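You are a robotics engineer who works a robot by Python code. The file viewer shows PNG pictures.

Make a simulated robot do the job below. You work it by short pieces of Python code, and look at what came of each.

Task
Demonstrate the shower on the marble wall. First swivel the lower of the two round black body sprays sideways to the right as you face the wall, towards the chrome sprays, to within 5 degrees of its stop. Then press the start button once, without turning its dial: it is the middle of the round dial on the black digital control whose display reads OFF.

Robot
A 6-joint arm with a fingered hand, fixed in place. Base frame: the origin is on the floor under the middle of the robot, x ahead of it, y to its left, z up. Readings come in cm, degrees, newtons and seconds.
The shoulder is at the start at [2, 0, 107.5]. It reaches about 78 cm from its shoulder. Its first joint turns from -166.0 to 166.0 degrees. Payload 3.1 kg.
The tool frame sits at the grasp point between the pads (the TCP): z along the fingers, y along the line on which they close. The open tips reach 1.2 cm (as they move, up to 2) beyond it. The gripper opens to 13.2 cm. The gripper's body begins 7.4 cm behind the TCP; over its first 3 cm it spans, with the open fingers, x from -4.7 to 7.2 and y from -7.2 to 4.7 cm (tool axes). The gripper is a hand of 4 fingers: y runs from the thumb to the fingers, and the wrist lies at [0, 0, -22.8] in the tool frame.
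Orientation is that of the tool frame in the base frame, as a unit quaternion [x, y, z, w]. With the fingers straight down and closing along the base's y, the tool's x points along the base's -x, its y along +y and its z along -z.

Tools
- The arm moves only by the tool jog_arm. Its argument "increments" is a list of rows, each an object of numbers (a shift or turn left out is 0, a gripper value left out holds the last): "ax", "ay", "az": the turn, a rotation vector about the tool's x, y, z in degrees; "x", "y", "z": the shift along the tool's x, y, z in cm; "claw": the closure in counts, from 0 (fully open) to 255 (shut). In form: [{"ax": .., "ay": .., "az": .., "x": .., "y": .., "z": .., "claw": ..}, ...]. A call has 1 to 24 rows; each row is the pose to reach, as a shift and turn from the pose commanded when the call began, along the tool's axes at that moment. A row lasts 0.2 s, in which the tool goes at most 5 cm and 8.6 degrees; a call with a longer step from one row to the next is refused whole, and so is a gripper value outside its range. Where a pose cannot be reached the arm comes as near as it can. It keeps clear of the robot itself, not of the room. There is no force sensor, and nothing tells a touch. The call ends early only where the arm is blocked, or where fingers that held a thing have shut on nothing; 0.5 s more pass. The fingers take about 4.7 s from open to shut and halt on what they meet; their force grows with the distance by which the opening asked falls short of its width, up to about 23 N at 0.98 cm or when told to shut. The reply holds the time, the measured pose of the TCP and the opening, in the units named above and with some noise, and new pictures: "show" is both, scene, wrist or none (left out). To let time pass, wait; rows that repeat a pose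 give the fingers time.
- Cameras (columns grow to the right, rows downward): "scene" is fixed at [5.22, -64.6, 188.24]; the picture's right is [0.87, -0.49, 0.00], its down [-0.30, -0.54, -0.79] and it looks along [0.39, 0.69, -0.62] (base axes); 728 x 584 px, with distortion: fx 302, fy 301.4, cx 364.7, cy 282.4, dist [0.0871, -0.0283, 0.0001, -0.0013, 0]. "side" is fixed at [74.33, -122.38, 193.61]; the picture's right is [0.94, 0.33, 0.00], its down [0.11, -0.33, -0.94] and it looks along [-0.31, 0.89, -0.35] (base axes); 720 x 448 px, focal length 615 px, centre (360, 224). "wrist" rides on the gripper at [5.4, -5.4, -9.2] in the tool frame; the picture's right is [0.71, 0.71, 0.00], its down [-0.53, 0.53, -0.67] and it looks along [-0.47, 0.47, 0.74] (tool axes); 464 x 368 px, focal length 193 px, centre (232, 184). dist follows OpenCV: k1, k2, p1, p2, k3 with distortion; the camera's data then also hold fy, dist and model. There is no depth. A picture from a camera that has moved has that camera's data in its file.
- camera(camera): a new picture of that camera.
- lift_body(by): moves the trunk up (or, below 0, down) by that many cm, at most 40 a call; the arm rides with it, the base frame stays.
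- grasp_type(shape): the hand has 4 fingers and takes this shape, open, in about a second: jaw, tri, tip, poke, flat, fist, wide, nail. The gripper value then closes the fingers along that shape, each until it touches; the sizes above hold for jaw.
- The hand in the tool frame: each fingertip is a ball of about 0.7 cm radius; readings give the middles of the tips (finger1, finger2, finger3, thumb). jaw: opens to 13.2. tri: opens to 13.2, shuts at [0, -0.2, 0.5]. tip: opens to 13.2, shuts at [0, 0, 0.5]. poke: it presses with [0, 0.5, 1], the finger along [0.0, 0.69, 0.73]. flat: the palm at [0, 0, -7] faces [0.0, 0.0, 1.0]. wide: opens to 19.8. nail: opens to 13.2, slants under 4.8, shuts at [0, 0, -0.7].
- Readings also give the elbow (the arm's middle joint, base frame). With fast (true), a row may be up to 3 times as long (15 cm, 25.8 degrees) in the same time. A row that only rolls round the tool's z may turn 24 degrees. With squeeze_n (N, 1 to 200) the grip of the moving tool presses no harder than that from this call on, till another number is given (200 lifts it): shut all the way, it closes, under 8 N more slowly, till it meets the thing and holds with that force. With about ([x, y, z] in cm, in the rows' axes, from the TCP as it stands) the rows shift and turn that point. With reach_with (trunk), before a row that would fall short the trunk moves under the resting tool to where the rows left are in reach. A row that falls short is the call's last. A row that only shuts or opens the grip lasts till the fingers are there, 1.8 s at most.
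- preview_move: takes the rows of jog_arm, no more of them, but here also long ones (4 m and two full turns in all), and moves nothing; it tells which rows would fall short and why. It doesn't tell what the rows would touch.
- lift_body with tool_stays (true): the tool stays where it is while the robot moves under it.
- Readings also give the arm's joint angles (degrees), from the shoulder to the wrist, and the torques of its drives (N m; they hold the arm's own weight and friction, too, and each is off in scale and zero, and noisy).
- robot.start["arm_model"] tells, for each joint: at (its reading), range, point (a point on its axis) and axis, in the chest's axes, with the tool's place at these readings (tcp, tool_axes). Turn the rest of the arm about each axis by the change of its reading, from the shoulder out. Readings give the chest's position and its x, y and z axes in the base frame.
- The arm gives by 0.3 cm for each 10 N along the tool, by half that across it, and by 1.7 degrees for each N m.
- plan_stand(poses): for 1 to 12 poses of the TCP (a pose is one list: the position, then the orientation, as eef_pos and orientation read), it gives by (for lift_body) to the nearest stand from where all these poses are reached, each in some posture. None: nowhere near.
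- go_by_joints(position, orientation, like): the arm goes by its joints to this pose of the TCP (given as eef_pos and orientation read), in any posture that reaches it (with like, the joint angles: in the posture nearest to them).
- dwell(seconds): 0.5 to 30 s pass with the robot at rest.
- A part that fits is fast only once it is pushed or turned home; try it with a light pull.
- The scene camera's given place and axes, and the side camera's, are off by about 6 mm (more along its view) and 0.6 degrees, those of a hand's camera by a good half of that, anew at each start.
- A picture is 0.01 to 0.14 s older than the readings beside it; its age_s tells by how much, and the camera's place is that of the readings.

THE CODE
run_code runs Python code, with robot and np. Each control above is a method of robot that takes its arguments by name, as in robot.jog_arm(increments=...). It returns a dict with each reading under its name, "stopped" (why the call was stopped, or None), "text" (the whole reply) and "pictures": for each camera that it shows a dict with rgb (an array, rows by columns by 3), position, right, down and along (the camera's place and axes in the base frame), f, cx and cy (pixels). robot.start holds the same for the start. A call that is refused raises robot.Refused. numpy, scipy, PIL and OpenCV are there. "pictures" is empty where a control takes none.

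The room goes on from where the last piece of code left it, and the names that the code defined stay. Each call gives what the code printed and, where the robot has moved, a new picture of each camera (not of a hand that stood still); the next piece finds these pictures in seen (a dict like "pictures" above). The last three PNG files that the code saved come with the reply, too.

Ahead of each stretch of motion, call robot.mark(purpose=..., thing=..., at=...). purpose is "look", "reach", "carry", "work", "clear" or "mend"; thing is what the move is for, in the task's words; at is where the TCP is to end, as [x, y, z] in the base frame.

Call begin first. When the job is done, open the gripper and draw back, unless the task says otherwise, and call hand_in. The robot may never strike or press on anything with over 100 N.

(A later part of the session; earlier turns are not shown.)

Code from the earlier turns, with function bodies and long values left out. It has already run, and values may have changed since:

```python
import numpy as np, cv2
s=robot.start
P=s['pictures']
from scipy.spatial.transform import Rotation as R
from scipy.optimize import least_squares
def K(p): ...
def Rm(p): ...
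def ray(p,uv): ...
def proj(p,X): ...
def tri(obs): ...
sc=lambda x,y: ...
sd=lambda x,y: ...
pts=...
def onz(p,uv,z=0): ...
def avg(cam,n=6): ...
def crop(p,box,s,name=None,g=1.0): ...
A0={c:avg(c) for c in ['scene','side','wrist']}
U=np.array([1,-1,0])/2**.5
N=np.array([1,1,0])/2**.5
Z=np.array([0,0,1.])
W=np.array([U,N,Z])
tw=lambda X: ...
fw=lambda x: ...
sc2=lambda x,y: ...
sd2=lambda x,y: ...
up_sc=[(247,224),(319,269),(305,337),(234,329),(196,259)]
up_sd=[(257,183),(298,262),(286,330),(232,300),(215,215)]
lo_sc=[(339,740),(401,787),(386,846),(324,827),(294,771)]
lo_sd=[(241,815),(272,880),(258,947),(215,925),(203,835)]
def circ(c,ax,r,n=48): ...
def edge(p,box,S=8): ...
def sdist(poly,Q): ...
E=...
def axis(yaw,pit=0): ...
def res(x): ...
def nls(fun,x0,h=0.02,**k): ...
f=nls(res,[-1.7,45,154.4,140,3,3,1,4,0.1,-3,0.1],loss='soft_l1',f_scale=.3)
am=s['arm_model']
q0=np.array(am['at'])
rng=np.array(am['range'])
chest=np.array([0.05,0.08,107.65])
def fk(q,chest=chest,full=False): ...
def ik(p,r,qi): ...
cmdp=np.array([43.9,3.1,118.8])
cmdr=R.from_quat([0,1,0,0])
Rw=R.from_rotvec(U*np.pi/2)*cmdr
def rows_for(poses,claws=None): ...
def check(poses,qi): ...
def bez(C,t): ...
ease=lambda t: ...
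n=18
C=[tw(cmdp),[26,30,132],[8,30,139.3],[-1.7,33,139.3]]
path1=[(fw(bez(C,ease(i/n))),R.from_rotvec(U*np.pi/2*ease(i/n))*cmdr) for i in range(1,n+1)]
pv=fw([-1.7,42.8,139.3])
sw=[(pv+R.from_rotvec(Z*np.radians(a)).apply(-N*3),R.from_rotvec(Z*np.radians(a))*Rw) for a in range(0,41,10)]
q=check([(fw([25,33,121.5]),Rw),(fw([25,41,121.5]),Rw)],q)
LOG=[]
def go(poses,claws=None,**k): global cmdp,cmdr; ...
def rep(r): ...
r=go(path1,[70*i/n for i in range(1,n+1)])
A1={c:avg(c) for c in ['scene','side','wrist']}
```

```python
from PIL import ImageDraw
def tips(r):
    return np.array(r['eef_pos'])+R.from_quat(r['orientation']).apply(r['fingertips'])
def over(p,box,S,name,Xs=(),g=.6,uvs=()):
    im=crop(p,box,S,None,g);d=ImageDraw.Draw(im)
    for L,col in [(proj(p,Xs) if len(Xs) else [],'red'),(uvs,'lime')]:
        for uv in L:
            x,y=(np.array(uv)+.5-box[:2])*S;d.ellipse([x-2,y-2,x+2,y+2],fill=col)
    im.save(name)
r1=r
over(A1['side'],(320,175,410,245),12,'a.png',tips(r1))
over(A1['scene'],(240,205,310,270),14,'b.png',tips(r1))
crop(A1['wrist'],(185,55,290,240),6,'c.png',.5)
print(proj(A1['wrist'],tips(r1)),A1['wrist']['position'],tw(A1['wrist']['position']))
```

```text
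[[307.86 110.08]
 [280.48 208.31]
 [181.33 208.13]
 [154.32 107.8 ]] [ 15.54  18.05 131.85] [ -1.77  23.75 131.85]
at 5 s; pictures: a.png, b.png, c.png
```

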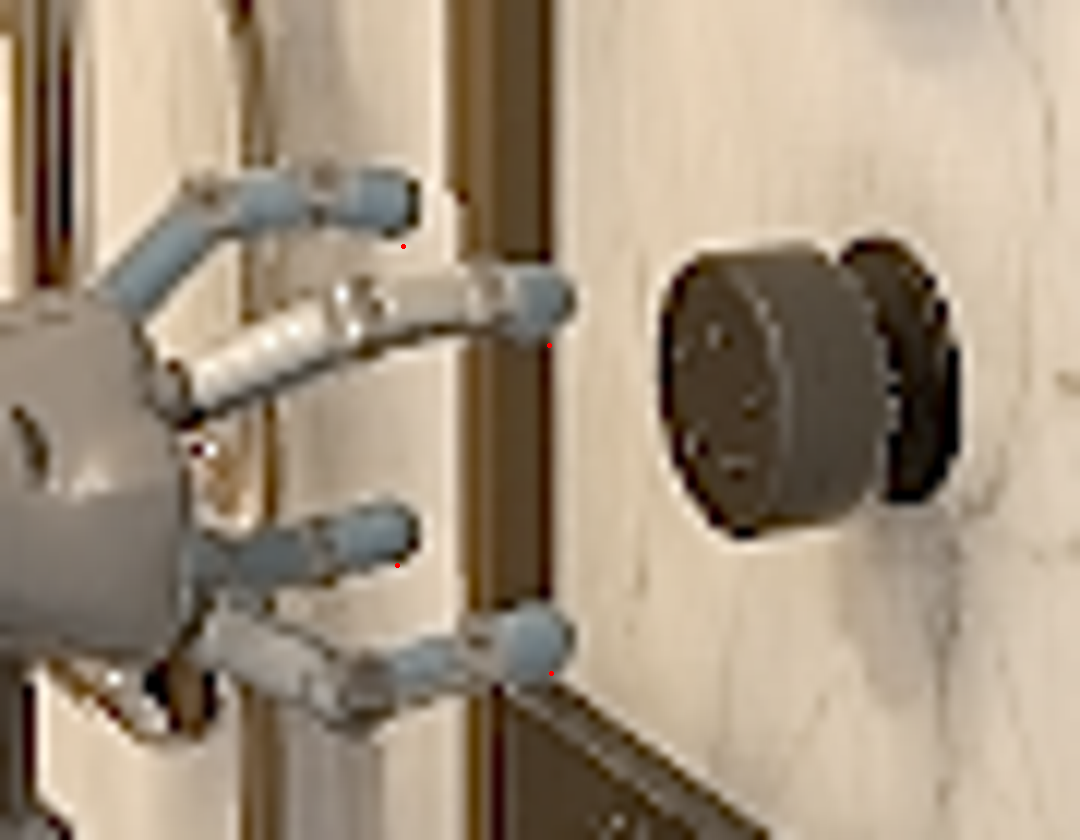

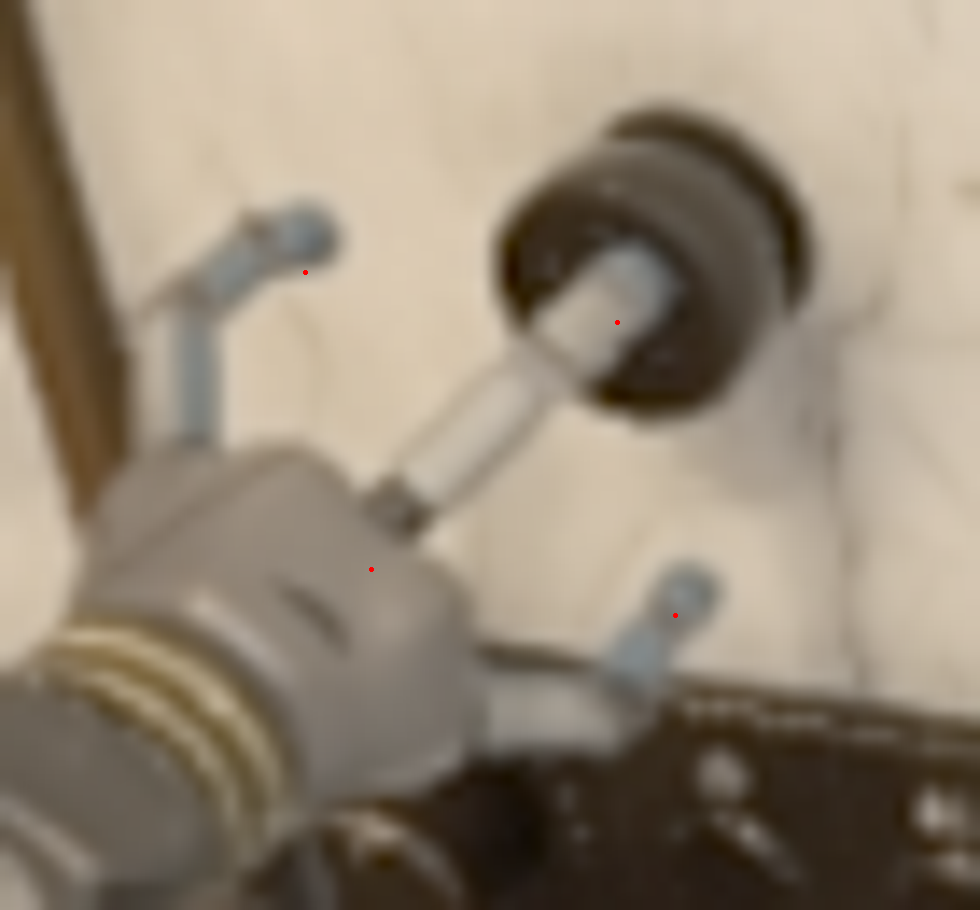

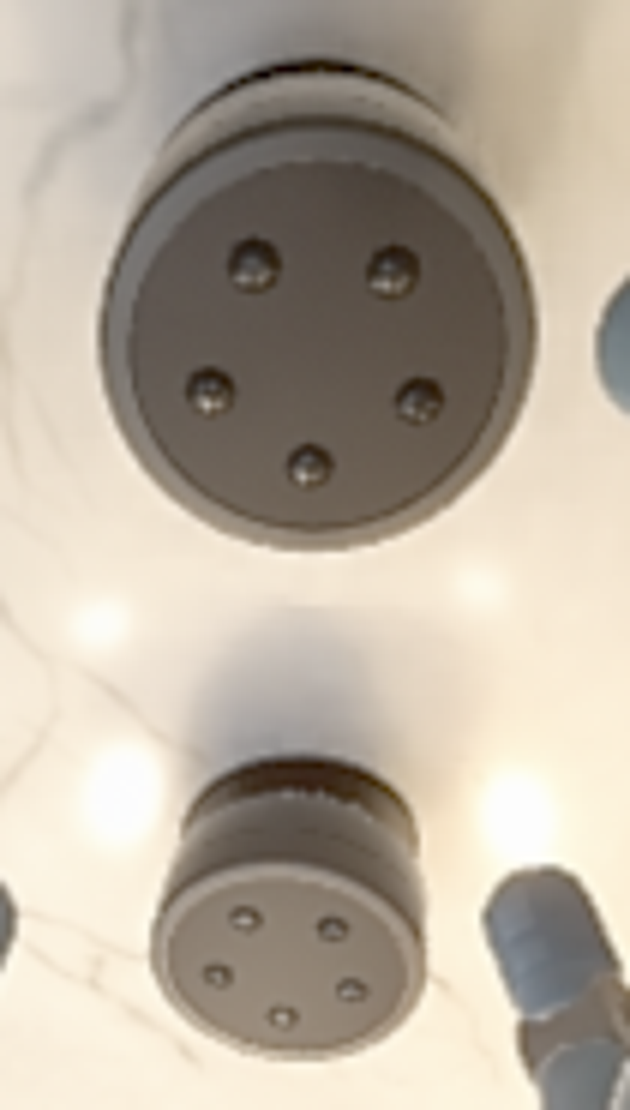

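```python
def cz(x0,y0,S): return lambda x,y:(x0+x/S-.5,y0+y/S-.5)
wr1=cz(185,55,6); wrA=cz(0,0,2.5); sd3=cz(320,175,12); sc3=cz(240,205,14); sc4=cz(340,255,14); sd4=cz(420,275,14); wr0=cz(0,0,2)
def corr(p,x):
    q=dict(p);M=Rm(p);u_,_,v_=np.linalg.svd(M);M=u_@v_
    q['position']=np.array(p['position'])+M.T@x[:3]
    M2=R.from_rotvec(np.radians(x[3:])).as_matrix()@M
    q['right'],q['down'],q['along']=M2;return q
views={'sc':('scene',A1['scene']),'sd':('side',A1['side']),'w0':('wrist',A0['wrist']),'w1':('wrist',A1['wrist'])}
t1=tips(r1);t0=tips(s)
known=[(t1[0],'sd',sd3(390,533),1),(t1[1],'sd',sd3(392,201),1),(t1[2],'sd',sd3(543,298),1),(t1[3],'sd',sd3(542,640),1),
(t1[1],'sc',sc3(308,236),.7),(t1[2],'sc',sc3(638,279),1),(t1[3],'sc',sc3(689,593),.7),
(t0[2],'sd',sd(415,864),1),(t0[1],'sd',sd(325,787),1),(t0[2],'sc',sc(725,769),.7),(t0[3],'sc',sc(691,868),.7),(t0[0],'sc',sc(541,841),.7),
(t1[0],'w1',wrA(752,280),5),(t1[3],'w1',wrA(372,277),5),(t1[1],'w1',wrA(688,520),3),(t1[2],'w1',wrA(446,519),3)]
free={}
lo_w=[(310,466),(211,391),(254,265),(393,271),(420,400)];up_w=[(283,1016),(218,974),(246,918),(333,929),(352,990)]
for i in range(5):
    free['lo%d'%i]=[('sc',sc2(*lo_sc[i]),.5),('sd',sd2(*lo_sd[i]),.7),('w1',wr1(*lo_w[i]),.5)]
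    free['up%d'%i]=[('sc',sc2(*up_sc[i]),.5),('sd',sd2(*up_sd[i]),.7),('w1',wr1(*up_w[i]),.5)]
free['wallA']=[('sc',sc(375,428),.7),('sd',sd(277,390),1),('w1',wrA(379,226),2)]
for i,(a,b) in enumerate([((487,358),(354,340)),((935,397),(654,476)),((532,138),(402,128)),((852,120),(599,150)),((1025,135),(714,200))]):
    free['wall%d'%i]=[('sc',sc(*a),.7),('sd',sd(*b),.7)]
free['icon']=[('sc',sc4(293,305),.4),('sd',sd4(195,386),.4)]
free['tick']=[('sc',sc4(293,213),.4),('sd',sd4(203,246),.4)]
free['white']=[('sc',sc4(861,374),.4),('sd',sd4(755,768),.4)]
free['OFF']=[('sc',sc4(562,370),.7),('sd',sd4(490,640),.7)]
ci={'scene':0,'side':1,'wrist':2}
def BA():
    names=list(free)
    X0=np.array([tri([(views[v][1],uv) for v,uv,_ in free[k]])[0] for k in names])
    def fn(x):
        cs={v:corr(p,x[6*ci[c]:6*ci[c]+6]) for v,(c,p) in views.items()}
        o=[x[:18]/np.array([.4,.4,.7,.4,.4,.4]*2+[.2,.2,.35,.22,.22,.22])]
        for X,v,uv,sg in known:o.append((proj(cs[v],X)[0]-uv)/sg)
        for k,X in zip(names,x[18:].reshape(-1,3)):
            for v,uv,sg in free[k]:o.append((proj(cs[v],X)[0]-uv)/sg)
        return np.concatenate(o)
    f=least_squares(fn,np.r_[np.zeros(18),X0.ravel()],loss='soft_l1')
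    cov=np.linalg.inv(f.jac.T@f.jac)
    print(f.x[:18].reshape(3,6),np.std(f.fun))
    out={}
    for i,k in enumerate(names):
        X=f.x[18+3*i:21+3*i];out[k]=tw(X);print(k,tw(X),np.sqrt(np.diag(W@cov[18+3*i:21+3*i,18+3*i:21+3*i]@W.T)))
    return f.x[:18].reshape(3,6),out
CX,PT=BA()
print(np.mean([PT['lo%d'%i] for i in range(5)],0),np.mean([PT['up%d'%i] for i in range(5)],0))
cc=lambda p,c:corr(p,CX[ci[c]])
def onw(p,uv,w):
    o,d=ray(p,uv);o,d=tw(o),tw(d);return o+d*(w-o[1])/d[1]
wf=np.mean([PT['lo%d'%i] for i in range(5)],0)[1]
for uv in [(100,330),(540,330),(320,118),(315,550)]: print(onw(cc(A1['wrist'],'wrist'),wr1(*uv),wf+.25))
```

```text
[[-0.    0.04  0.32  0.42  0.16  0.  ]
 [-0.03  0.24 -0.07  0.2  -0.09 -0.43]
 [ 0.28  0.03 -0.35  0.07 -0.18  0.1 ]] 0.4341097948609823
lo0 [ -2.45  40.44 140.32] [0.12 0.18 0.12]
up0 [ -2.07  40.46 154.84] [0.14 0.17 0.16]
lo1 [ -0.92  40.49 139.11] [0.11 0.18 0.11]
up1 [ -0.52  40.76 153.61] [0.14 0.17 0.16]
lo2 [ -1.61  40.43 137.24] [0.11 0.19 0.11]
up2 [ -1.23  40.89 151.76] [0.14 0.16 0.14]
lo3 [ -3.58  40.47 137.33] [0.12 0.22 0.12]
up3 [ -3.21  40.67 151.88] [0.14 0.17 0.15]
lo4 [ -4.11  40.39 139.2 ] [0.12 0.19 0.11]
up4 [ -3.71  40.4  153.76] [0.14 0.17 0.15]
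wallA [  6.45  44.93 137.94] [0.24 0.35 0.18]
wall0 [ 15.53  44.67 144.35] [0.36 0.37 0.26]
wall1 [ 44.52  44.98 145.41] [0.27 0.33 0.23]
wall2 [ 19.1   45.23 158.53] [0.33 0.36 0.21]
wall3 [ 37.86  45.15 161.29] [0.28 0.33 0.23]
wall4 [ 47.25  45.06 161.01] [0.26 0.32 0.2 ]
icon [ 24.18  41.68 121.71] [0.24 0.26 0.23]
tick [ 24.19  41.75 124.51] [0.23 0.25 0.21]
white [ 38.79  43.29 121.19] [0.22 0.27 0.24]
OFF [ 30.97  43.47 119.58] [0.34 0.38 0.34]
[ -2.53  40.45 138.64] [ -2.15  40.64 153.17]
[  0.7   40.7  138.27]
[ -5.84  40.7  138.24]
[ -2.5   40.7  135.45]
[ -2.58  40.7  142.01]
at 5 s; pictures: none, as the robot has not moved
```

```python
pvw=np.array([-2.55,43.4,138.65]); pv=fw(pvw); gp=fw([-2.55,41.15,138.65])
def swp(a,back=0): 
    Q=R.from_rotvec(Z*np.radians(a));return (pv+Q.apply(gp-pv-N*back),Q*Rw)
for dz in [-6,-9]:
    chest[2]=107.65+dz;print(dz)
    q=check([(cmdp,cmdr)]+[swp(a) for a in range(0,41,10)]+[swp(25,6),(fw([24,35,121.3]),Rw),(fw([24,41,121.3]),Rw)],np.array(r1['joint angles']))
chest[2]=107.65
```

```text
-6
[ -1.7  33.  139.3] [-64. -38.   0. 104. -41.  30.  -8.] 0.0 elb [  6. -12. 125.] wr [ -2.  10. 139.] step 0.0 0.0
[ -2.55  41.15 138.65] [-58. -23.   0.  97. -40.  20.  -7.] 0.0 elb [  3.  -6. 128.] wr [ -3.  18. 139.] step 8.2 0.0
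[ -2.16  41.18 138.65] [-44. -23.   0.  97.  36.  19. -80.] 0.0 elb [  1.  -6. 128.] wr [  2.  19. 139.] step 0.4 10.0
[ -1.78  41.29 138.65] [ -31.  -20.    0.   95.   69.   37. -110.] 0.0 elb [ -0.  -5. 128.] wr [  6.  20. 139.] step 0.4 10.0
[ -1.42  41.45 138.65] [ -22.  -14.    0.   90.   80.   54. -118.] 0.0 elb [  0.  -2. 129.] wr [ 10.  22. 139.] step 0.4 10.0
[ -1.1   41.68 138.65] [ -17.   -6.    0.   83.   85.   69. -121.] 0.0 elb [  2.   2. 129.] wr [ 14.  24. 139.] step 0.4 10.0
[  0.94  35.92 138.65] [ -11.  -25.    0.   98.   80.   60. -116.] 0.0 elb [ -3.  -6. 128.] wr [ 11.  15. 139.] step 6.1 15.0
[ 24.   35.  121.3] [  19.   -9.    0.  123.  101.   67. -161.] 0.0 elb [  0.   1. 129.] wr [ 24.  12. 121.] step 28.9 25.0
[ 24.   41.  121.3] [   8.   -3.    0.  116.  107.   57. -164.] 0.0 elb [  3.   3. 129.] wr [ 24.  18. 121.] step 6.0 0.0
-9
[ -1.7  33.  139.3] [-64. -34.   0.  95. -35.  35. -15.] 0.0 elb [  5. -10. 123.] wr [ -2.  10. 139.] step 0.0 0.0
[ -2.55  41.15 138.65] [-58. -20.   0.  88. -32.  25. -16.] 0.0 elb [  3.  -5. 125.] wr [ -3.  18. 139.] step 8.2 0.0
[ -2.16  41.18 138.65] [-44. -20.   0.  88.  28.  25. -71.] 0.0 elb [  1.  -5. 125.] wr [  2.  19. 139.] step 0.4 10.0
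[ -1.78  41.29 138.65] [ -31.  -17.    0.   86.   62.   40. -100.] 0.0 elb [  0.  -3. 126.] wr [  6.  20. 139.] step 0.4 10.0
[ -1.42  41.45 138.65] [ -22.  -11.    0.   81.   75.   56. -110.] 0.0 elb [  1.  -1. 126.] wr [ 10.  22. 139.] step 0.4 10.0
[ -1.1   41.68 138.65] [ -17.   -4.    0.   73.   82.   70. -113.] 0.0 elb [  2.   3. 126.] wr [ 14.  24. 139.] step 0.4 10.0
[  0.94  35.92 138.65] [ -11.  -22.    0.   89.   77.   61. -109.] 0.0 elb [ -3.  -4. 125.] wr [ 11.  15. 139.] step 6.1 15.0
[ 24.   35.  121.3] [  19.  -11.    0.  118.   98.   66. -154.] 0.0 elb [ -0.   1. 126.] wr [ 24.  12. 121.] step 28.9 25.0
[ 24.   41.  121.3] [   8.   -4.    0.  111.  102.   55. -156.] 0.0 elb [  2.   2. 126.] wr [ 24.  18. 121.] step 6.0 0.0
at 5 s; pictures: none, as the robot has not moved
```

```python
L=lambda p:[round(float(v),1) for v in p]
robot.mark(purpose='reach',thing='lower round black body spray',at=L(gp))
r=robot.lift_body(by=-9,tool_stays=True);rep(r)
chest[2]=r['chest position'][2]
if np.linalg.norm(np.array(r['eef_pos'])-cmdp)<0.35 and not r['stopped']:
    n=7;C=[tw(cmdp),[-2.55,36,138.65],[-2.55,38,138.65],tw(gp)]
    r2=go([(fw(bez(C,ease(i/n))),Rw) for i in range(1,n+1)],[70+20*i/n for i in range(1,n+1)])
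    A2={c:avg(c) for c in ['scene','side','wrist']}
    crop(A2['wrist'],(0,0,464,368),2.5,'a.png',0.6)
    crop(A2['scene'],(250,195,320,260),14,'b.png',0.6)
    crop(A2['side'],(335,175,425,245),12,'c.png',0.6)
```

```text
time: 6.4
eef_pos: [22.09, 24.48, 139.39]
orientation: [0.0, 0.707, 0.499, 0.501]
opening: 9.57
shape: jaw
fingertips: [[5.46, 0.01, 0.43], [0.0, 5.39, 0.62], [-5.35, -0.07, 0.59], [0.04, -5.49, 0.62]]
joint angles: [-64.8, -34.2, 0.0, 94.9, -36.4, 35.0, -13.9]
joint torques: [-0.65, 0.68, 0.23, -3.89, -0.42, -0.91, -0.09]
elbow: [-3.54, -11.44, 122.81]
trunk travel left (down, up): [-10.9, 27.7]
chest position: [0.06, 0.07, 98.62]
chest axes: [[1.0, 0.0, -0.0001], [0.0, 1.0, -0.0003], [0.0001, 0.0003, 1.0]]
stopped None
tcp wall [ -1.69  32.93 139.39] cmd [ -1.7  33.  139.3] rot err (wall axes) [ 0.01 -0.11 -0.11]
time: 8.2
eef_pos: [27.4, 30.88, 138.8]
orientation: [0.0, 0.706, 0.5, 0.501]
opening: 8.29
shape: jaw
fingertips: [[4.67, -0.04, 0.51], [-0.06, 4.71, 0.56], [-4.78, 0.01, 0.54], [-0.05, -4.71, 0.45]]
joint angles: [-58.0, -20.7, 0.0, 88.9, -32.4, 25.2, -15.3]
joint torques: [-1.24, -1.61, 0.43, -4.52, -0.23, -0.89, -0.17]
elbow: [-1.73, -5.79, 125.19]
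joints allow a turn about the tool's z of: [190.0, -150.0]
trunk travel left (down, up): [-10.9, 27.7]
chest position: [0.04, 0.07, 98.86]
chest axes: [[1.0, 0.0, -0.0001], [0.0, 1.0, -0.0004], [0.0001, 0.0004, 1.0]]
stopped None
tcp wall [ -2.46  41.21 138.8 ] cmd [ -2.55  41.15 138.65] rot err (wall axes) [ 0.15 -0.06 -0.06]
at 8 s; pictures: scene, wrist, side, a.png, b.png, c.png
```

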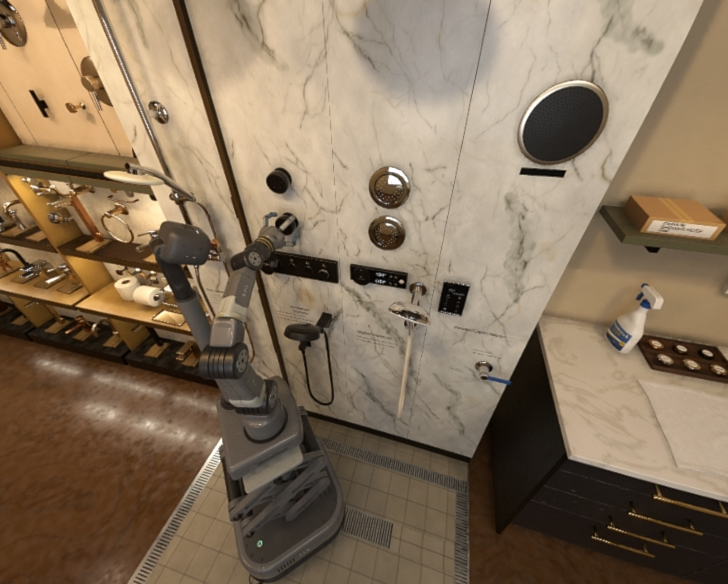

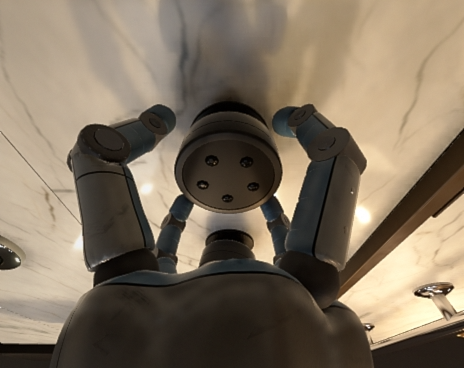

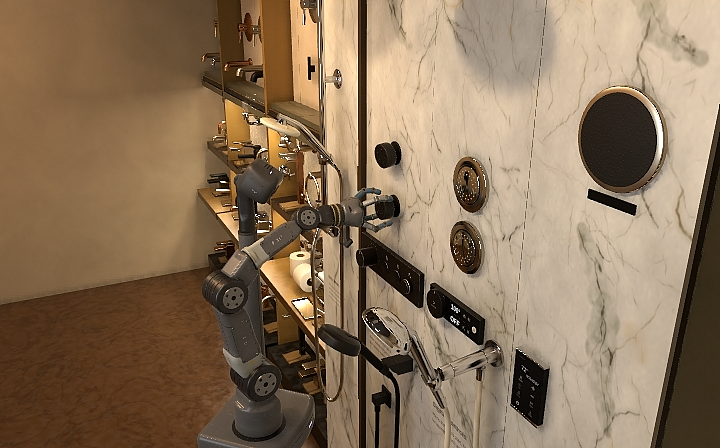

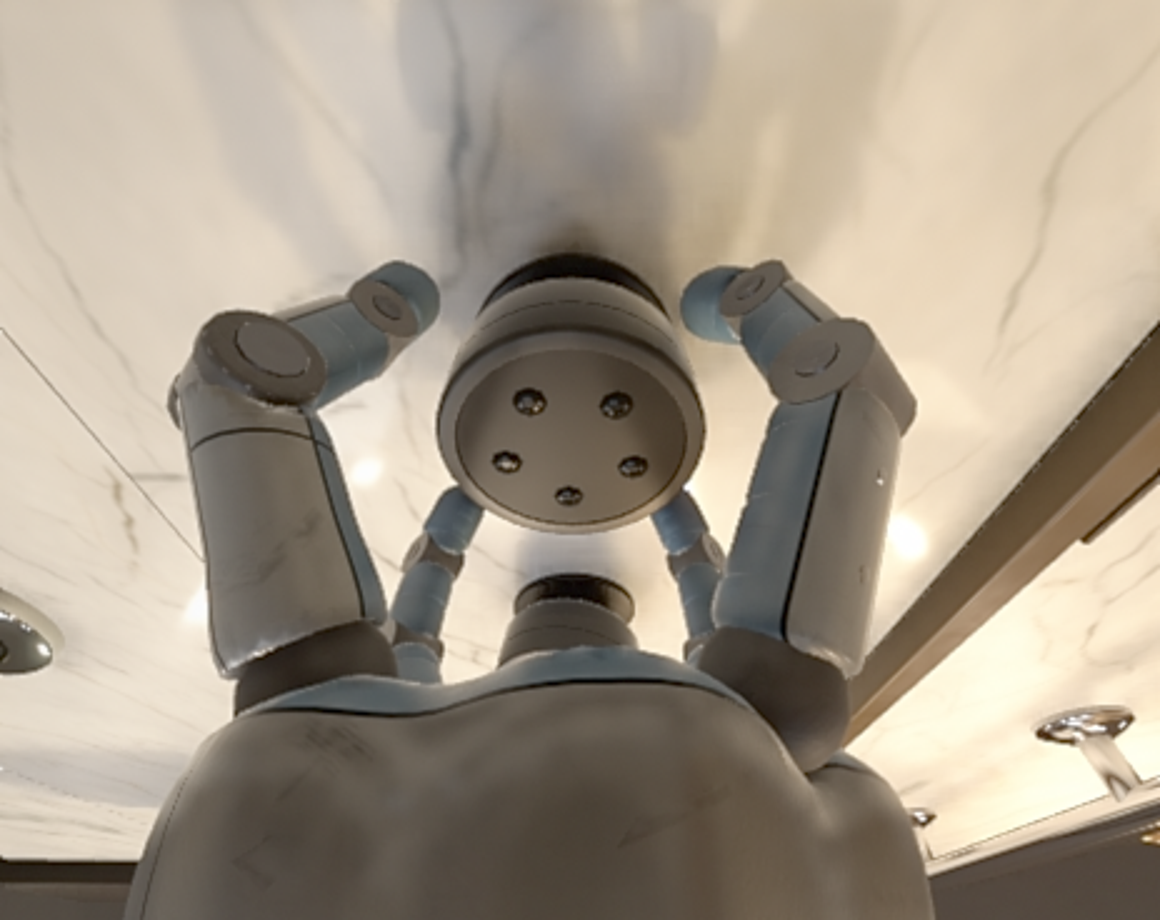

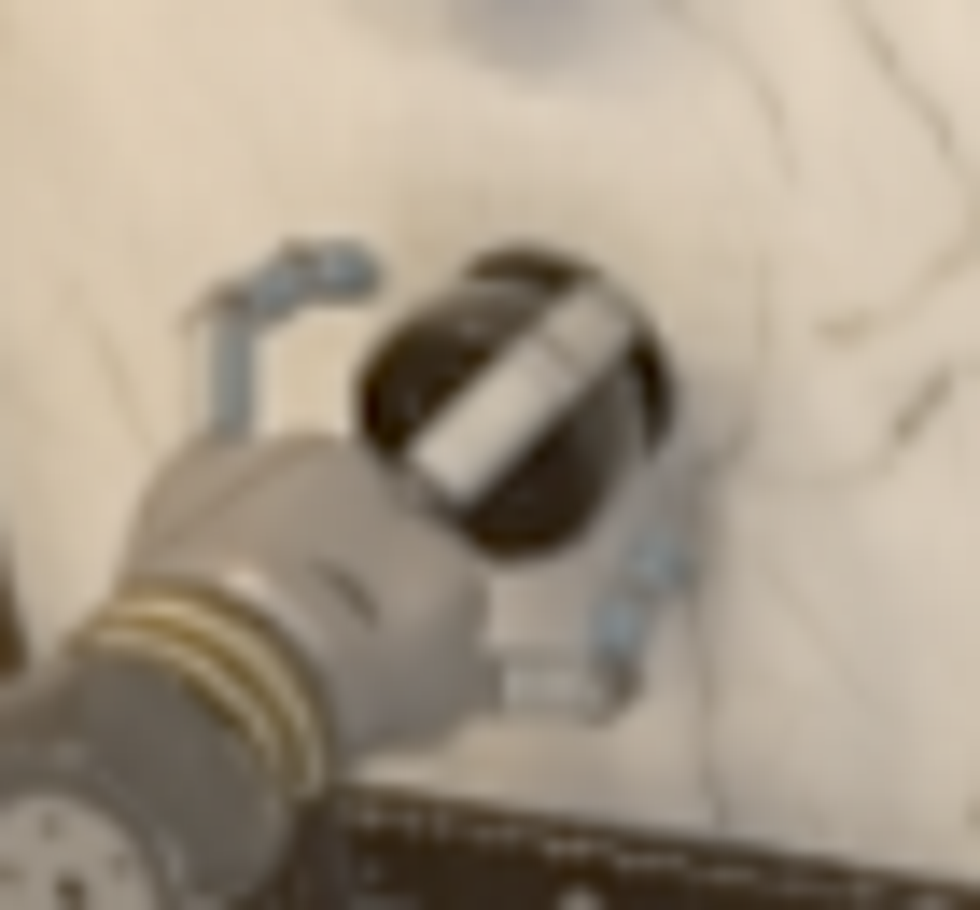

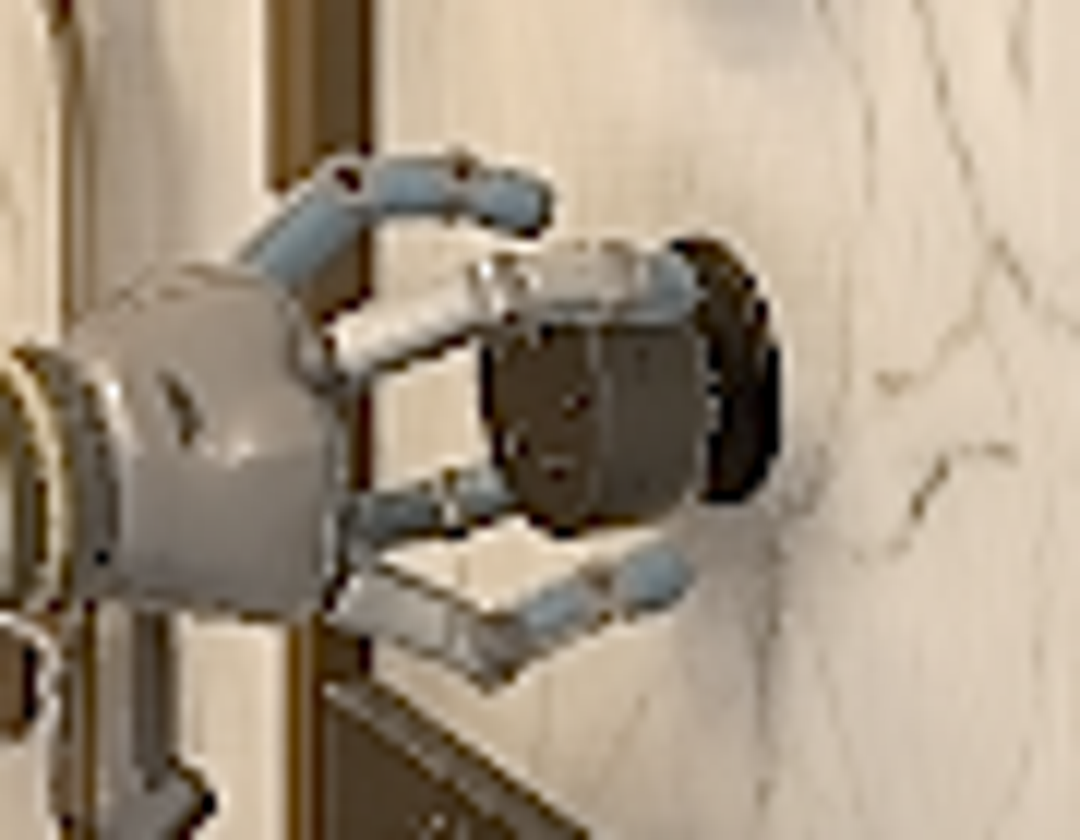

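```python
views['w2']=('wrist',A2['wrist'])
lo_w2=[(568,495),(507,462),(529,402),(616,405),(633,466)]
for i in range(5): free['lo%d'%i].append(('w2',wrA(*lo_w2[i]),.5))
t2=tips(r2)
known+=[(t2[1],'sd',cz(335,175,12)(524,204),1),(t2[3],'sd',cz(335,175,12)(663,574),1),(t2[0],'w2',wrA(722,304),5),(t2[3],'w2',wrA(399,299),5)]
CX,PT=BA()
NZ=np.array([PT['lo%d'%i] for i in range(5)]);print(NZ.mean(0),np.linalg.norm(NZ-NZ.mean(0),axis=1))
rn=np.linalg.norm(NZ-NZ.mean(0),axis=1).mean()
def headpts(x):
    Q=R.from_euler('ZXY',x[3:6],degrees=True);a=np.radians(72*np.arange(5))
    return fw(x[:3]+Q.apply(np.c_[rn*np.sin(a),0*a,rn*np.cos(a)]))
def headpose(p,uvs,x0):
    c=cc(p,'wrist')
    f=least_squares(lambda x:(proj(c,headpts(x))-np.array(uvs)).ravel(),x0);print('centre',f.x[:3],'yaw,pitch,roll',f.x[3:],'rms',np.std(f.fun).round(2));return f.x
h1=headpose(A1['wrist'],[wr1(*v) for v in lo_w],np.r_[NZ.mean(0),0,0,0])
h2=headpose(A2['wrist'],[wrA(*v) for v in lo_w2],np.r_[NZ.mean(0),0,0,0])
hu=headpose(A1['wrist'],[wr1(*v) for v in up_w],np.r_[-2,40.6,153,0,0,0])
```

```text
[[-0.04  0.08  0.22  0.39  0.13  0.  ]
 [-0.07  0.24 -0.17  0.19 -0.11 -0.4 ]
 [ 0.4   0.15 -0.59 -0.13  0.03  0.34]] 0.4969317204723565
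lo0 [ -2.47  40.6  140.34] [0.11 0.15 0.12]
up0 [ -2.1   40.44 154.91] [0.14 0.17 0.16]
lo1 [ -0.93  40.57 139.12] [0.11 0.14 0.11]
up1 [ -0.53  40.75 153.69] [0.13 0.17 0.15]
lo2 [ -1.62  40.51 137.22] [0.11 0.14 0.1 ]
up2 [ -1.25  40.88 151.82] [0.13 0.16 0.14]
lo3 [ -3.61  40.55 137.3 ] [0.11 0.16 0.11]
up3 [ -3.24  40.67 151.94] [0.13 0.17 0.14]
lo4 [ -4.15  40.56 139.21] [0.11 0.15 0.11]
up4 [ -3.75  40.39 153.82] [0.14 0.17 0.15]
wallA [  6.56  44.97 137.95] [0.22 0.35 0.19]
wall0 [ 15.54  44.7  144.39] [0.36 0.37 0.26]
wall1 [ 44.56  44.99 145.46] [0.27 0.33 0.23]
wall2 [ 19.11  45.25 158.58] [0.33 0.36 0.21]
wall3 [ 37.89  45.15 161.35] [0.27 0.33 0.23]
wall4 [ 47.28  45.06 161.07] [0.26 0.32 0.2 ]
icon [ 24.2   41.71 121.74] [0.24 0.26 0.23]
tick [ 24.2   41.78 124.53] [0.23 0.25 0.21]
white [ 38.82  43.31 121.22] [0.22 0.27 0.24]
OFF [ 31.    43.5  119.61] [0.34 0.38 0.34]
[ -2.56  40.56 138.64] [1.71 1.7  1.7  1.7  1.69]
centre [ -2.57  40.47 138.61] yaw,pitch,roll [-0.66  0.11  2.38] rms 0.06
centre [ -2.55  40.63 138.68] yaw,pitch,roll [-0.87 -0.96  2.46] rms 0.1
centre [ -2.17  40.58 153.18] yaw,pitch,roll [6.34 6.35 1.96] rms 0.05
at 8 s; pictures: none, as the robot has not moved
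```

```python
pvw=np.array([-2.55,43.5,138.65]); pv=fw(pvw)
robot.mark(purpose='work',thing='lower round black body spray',at=L(swp(20)[0]))
ang=[0,1,2.5,4.5,6.5,8.5,10.5,12.5,14,15]
r3=go([swp(a) for a in ang],[255]*len(ang),squeeze_n=12)
def look3():
    A={c:avg(c,4) for c in ['scene','side','wrist']}
    crop(A['wrist'],(0,0,464,368),2.5,'a.png',0.6)
    crop(A['scene'],(250,195,320,260),10,'b.png',0.6)
    crop(A['side'],(335,175,425,245),9,'c.png',0.6)
    return A
A3=look3()
```

```text
time: 11.8
eef_pos: [27.87, 30.44, 138.69]
orientation: [-0.093, 0.703, 0.558, 0.431]
opening: 5.62
shape: jaw
fingertips: [[3.77, -0.05, 0.51], [0.01, 3.47, 0.5], [-3.31, -0.05, 0.51], [0.05, -3.39, 0.48]]
joint angles: [-36.7, -19.4, 0.0, 87.6, 48.6, 31.6, -89.4]
joint torques: [-1.79, -2.77, 0.37, -5.14, 1.02, -0.5, -0.11]
elbow: [-2.83, -3.76, 125.54]
joints allow a turn about the tool's z of: [260.0, -80.0]
trunk travel left (down, up): [-10.9, 27.7]
chest position: [0.07, 0.04, 98.85]
chest axes: [[1.0, 0.0, -0.0004], [0.0, 1.0, -0.0001], [0.0004, 0.0001, 1.0]]
stopped None
tcp wall [ -1.82  41.23 138.69] cmd [ -1.94  41.23 138.65] rot err (wall axes) [-0.26 -0.3  -0.15]
at 12 s; pictures: scene, wrist, side, a.png, b.png, c.png
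```

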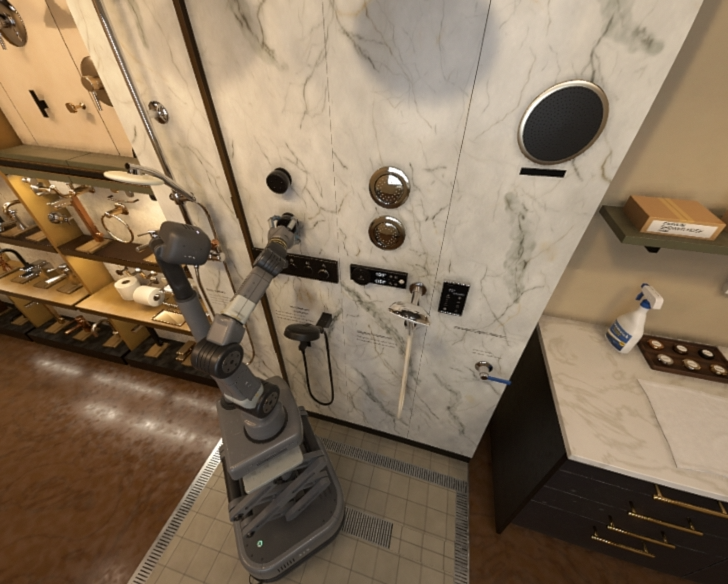

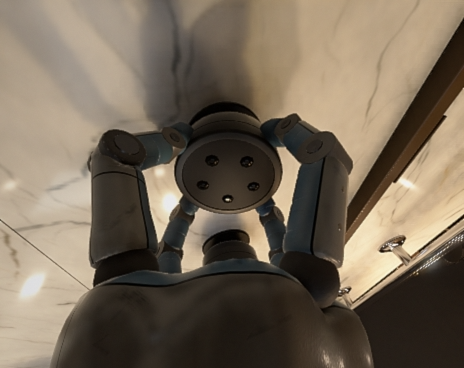

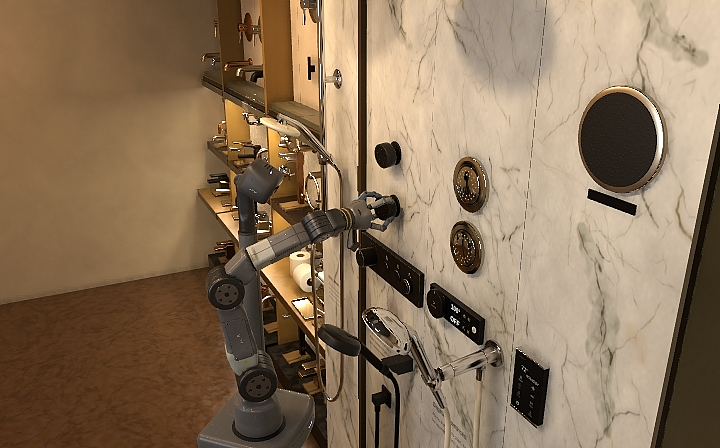

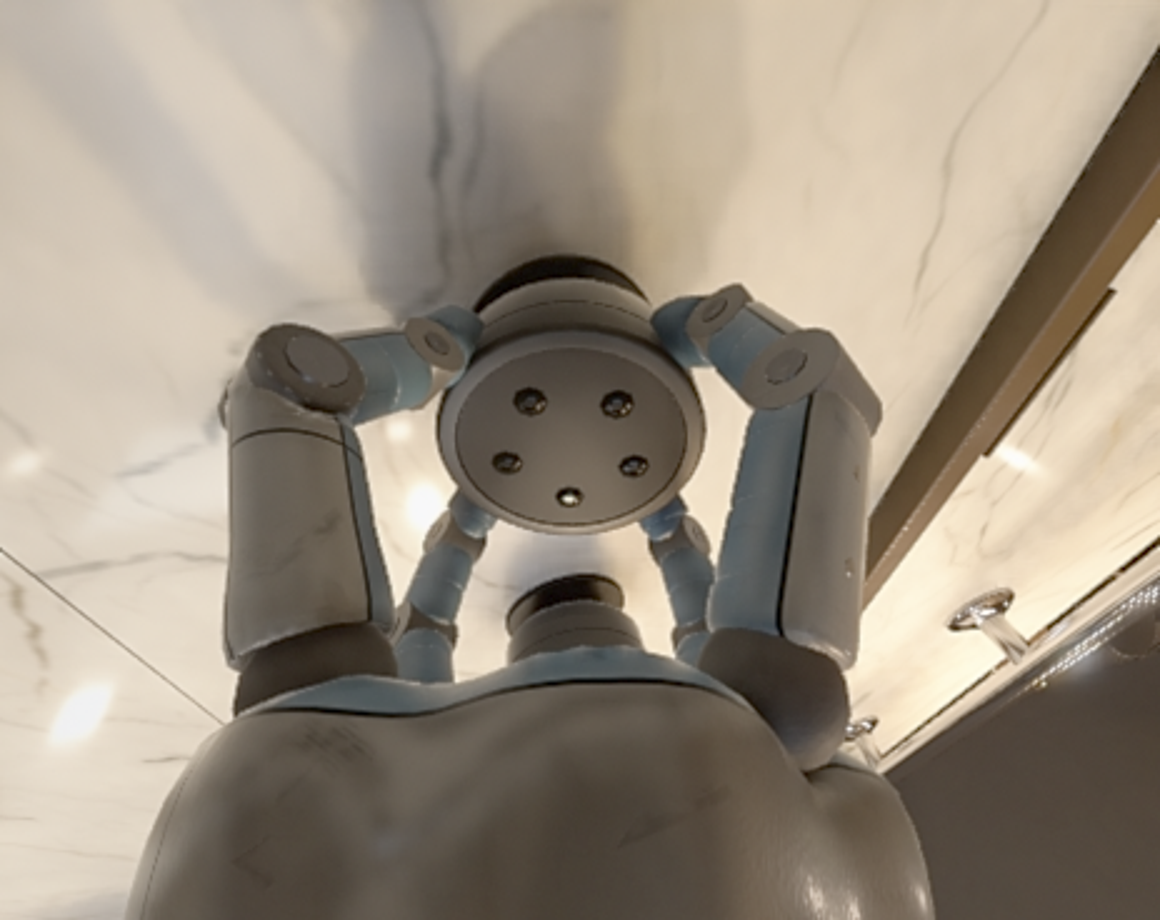

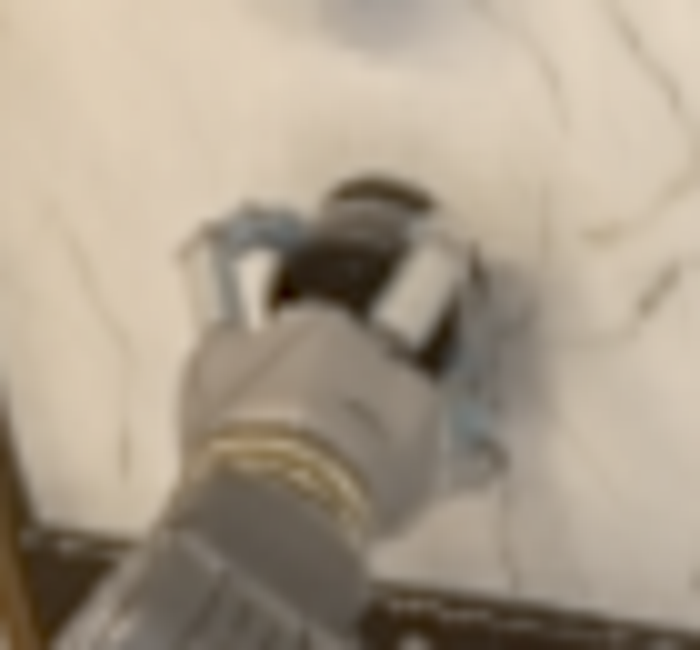

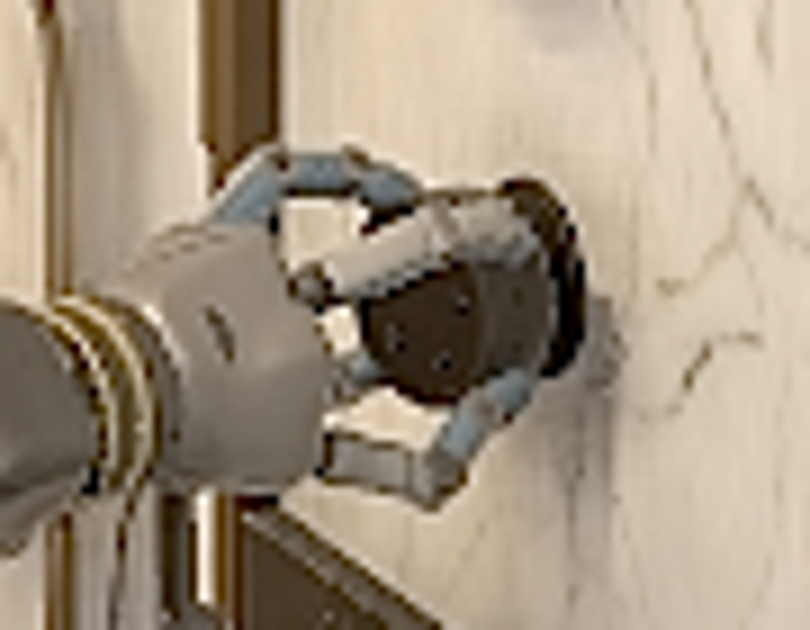

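```python
h3=headpose(A3['wrist'],[wrA(*v) for v in [(569,497),(507,462),(530,401),(618,404),(634,466)]],h2)
robot.mark(purpose='work',thing='lower round black body spray',at=L(swp(25)[0]))
r4=go([swp(a) for a in [16.5,18.5,20.5,22.5,24,25]])
A4=look3()
```

```text
centre [ -1.77  40.7  138.64] yaw,pitch,roll [13.71 -0.16  2.68] rms 0.09
time: 13.5
eef_pos: [27.91, 30.01, 138.73]
orientation: [-0.151, 0.692, 0.593, 0.383]
opening: 5.62
shape: jaw
fingertips: [[3.77, -0.05, 0.51], [0.0, 3.4, 0.51], [-3.13, 0.04, 0.31], [0.03, -3.25, 0.43]]
joint angles: [-26.0, -15.3, 0.0, 84.4, 69.1, 47.4, -105.9]
joint torques: [-1.06, -2.15, 0.2, -4.57, 1.25, -0.87, -0.08]
elbow: [-1.48, -2.07, 126.14]
joints allow a turn about the tool's z of: [280.0, -60.0]
trunk travel left (down, up): [-10.9, 27.7]
chest position: [0.0, 0.02, 98.86]
chest axes: [[1.0, 0.0, 0.0003], [0.0, 1.0, 0.0002], [-0.0003, -0.0002, 1.0]]
stopped None
tcp wall [ -1.48  40.96 138.73] cmd [ -1.56  41.37 138.65] rot err (wall axes) [-0.1  -0.23 -0.55]
at 13 s; pictures: scene, wrist, side, a.png, b.png, c.png
```

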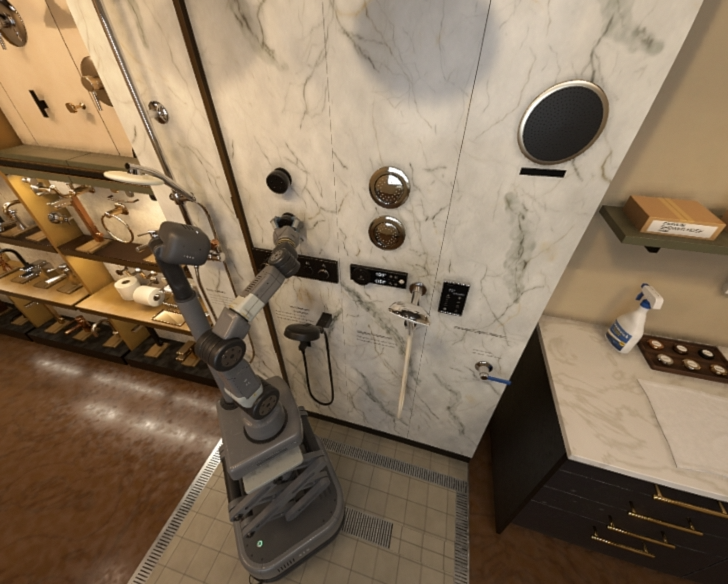

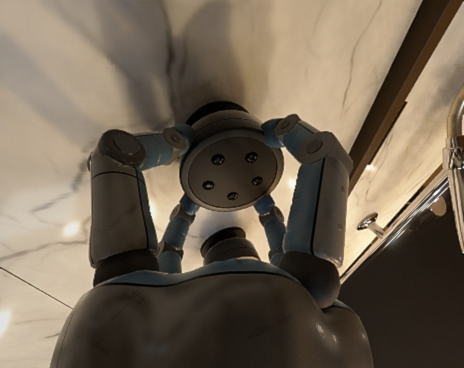

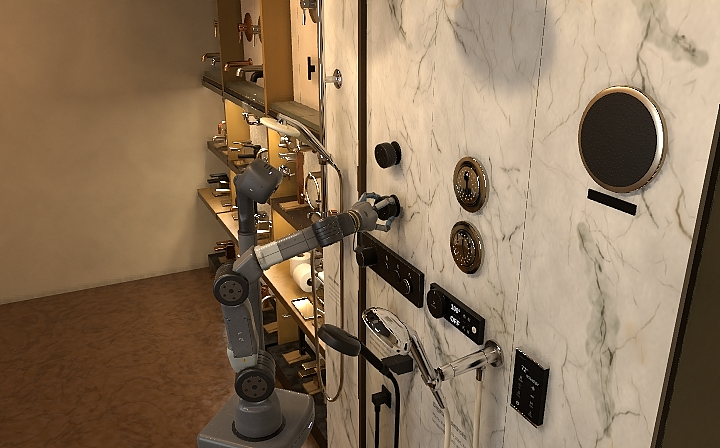

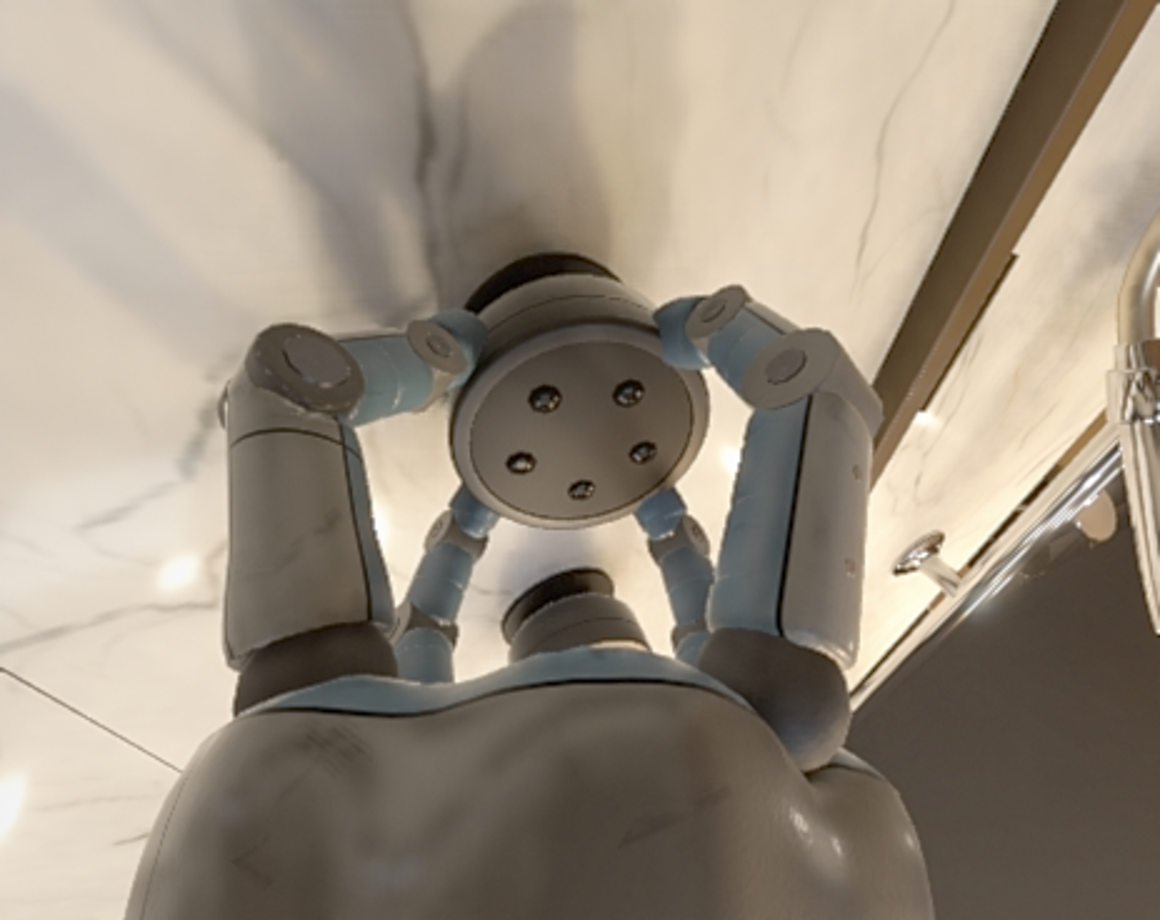

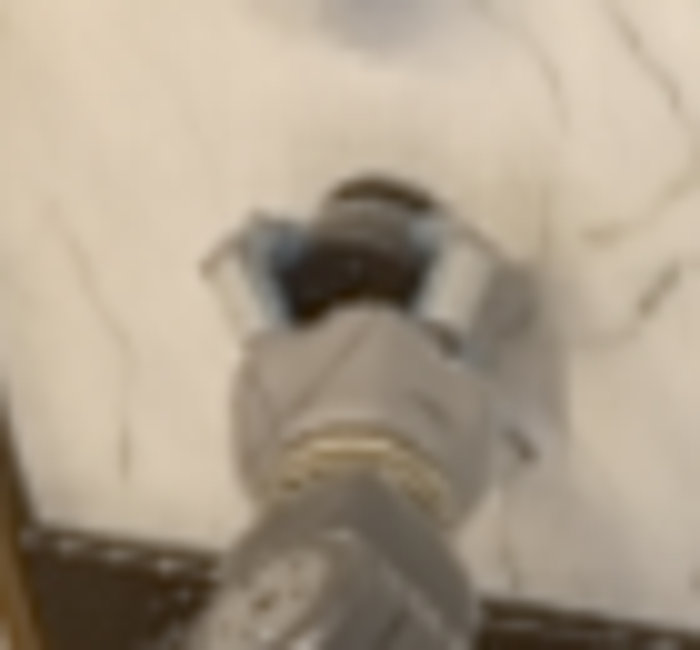

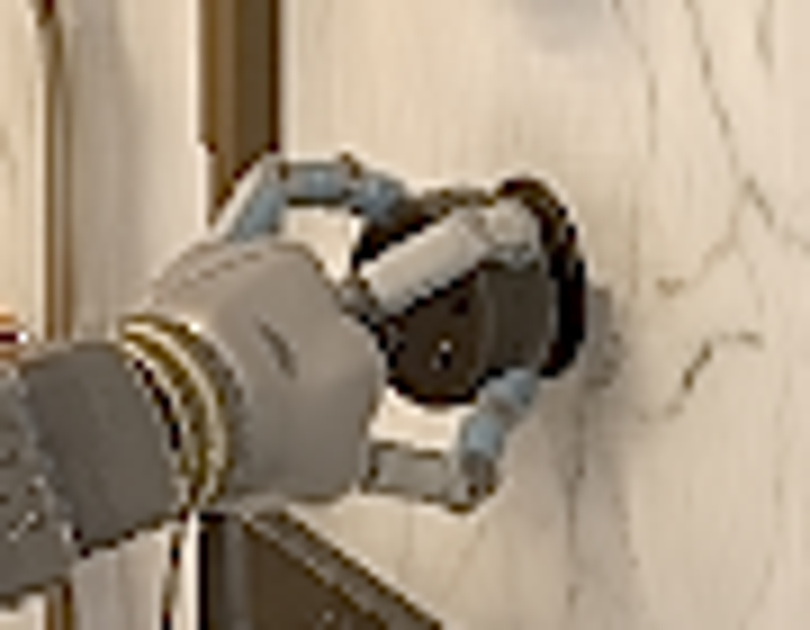

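```python
h4=headpose(A4['wrist'],[wrA(*v) for v in [(581,489),(520,462),(544,398),(628,393),(643,452)]],h3)
print(A4['wrist']['age_s'])
```

```text
centre [ -1.76  40.53 138.7 ] yaw,pitch,roll [14.39 -0.23  2.11] rms 0.04
0.037
at 13 s; pictures: none, as the robot has not moved
```

```python
p0=cmdp-N*0.35;Rg=cmdr
ax15=axis(17)
poses=[(p0,Rg),(p0,Rg)];cl=[255,70]
for d,a in [(0.7,25),(1.9,25),(3.4,24),(5,22),(6.2,19),(7,16)]:
    poses.append((p0+ax15*d,R.from_rotvec(Z*np.radians(a))*Rw));cl.append(70)
robot.mark(purpose='clear',thing='lower round black body spray',at=L(poses[-1][0]))
r5=go(poses,cl)
A5=look3()
```

```text
time: 16.5
eef_pos: [24.49, 23.87, 138.73]
orientation: [-0.099, 0.7, 0.565, 0.426]
opening: 9.41
shape: jaw
fingertips: [[5.48, 0.01, 0.63], [0.0, 5.36, 0.46], [-5.4, 0.01, 0.47], [-0.04, -5.4, 0.52]]
joint angles: [-19.1, -30.2, 0.0, 95.0, 64.8, 47.6, -100.0]
joint torques: [-0.66, -0.08, 0.52, -4.2, 0.64, -0.66, -0.13]
elbow: [-8.23, -3.75, 124.02]
joints allow a turn about the tool's z of: [270.0, -70.0]
trunk travel left (down, up): [-10.9, 27.7]
chest position: [0.02, 0.06, 98.86]
chest axes: [[1.0, 0.0, 0.0001], [0.0, 1.0, -0.0003], [-0.0001, 0.0003, 1.0]]
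stopped None
tcp wall [  0.44  34.2  138.73] cmd [  0.49  34.33 138.65] rot err (wall axes) [ 0.07 -0.05  0.03]
at 16 s; pictures: scene, wrist, side, a.png, b.png, c.png
```

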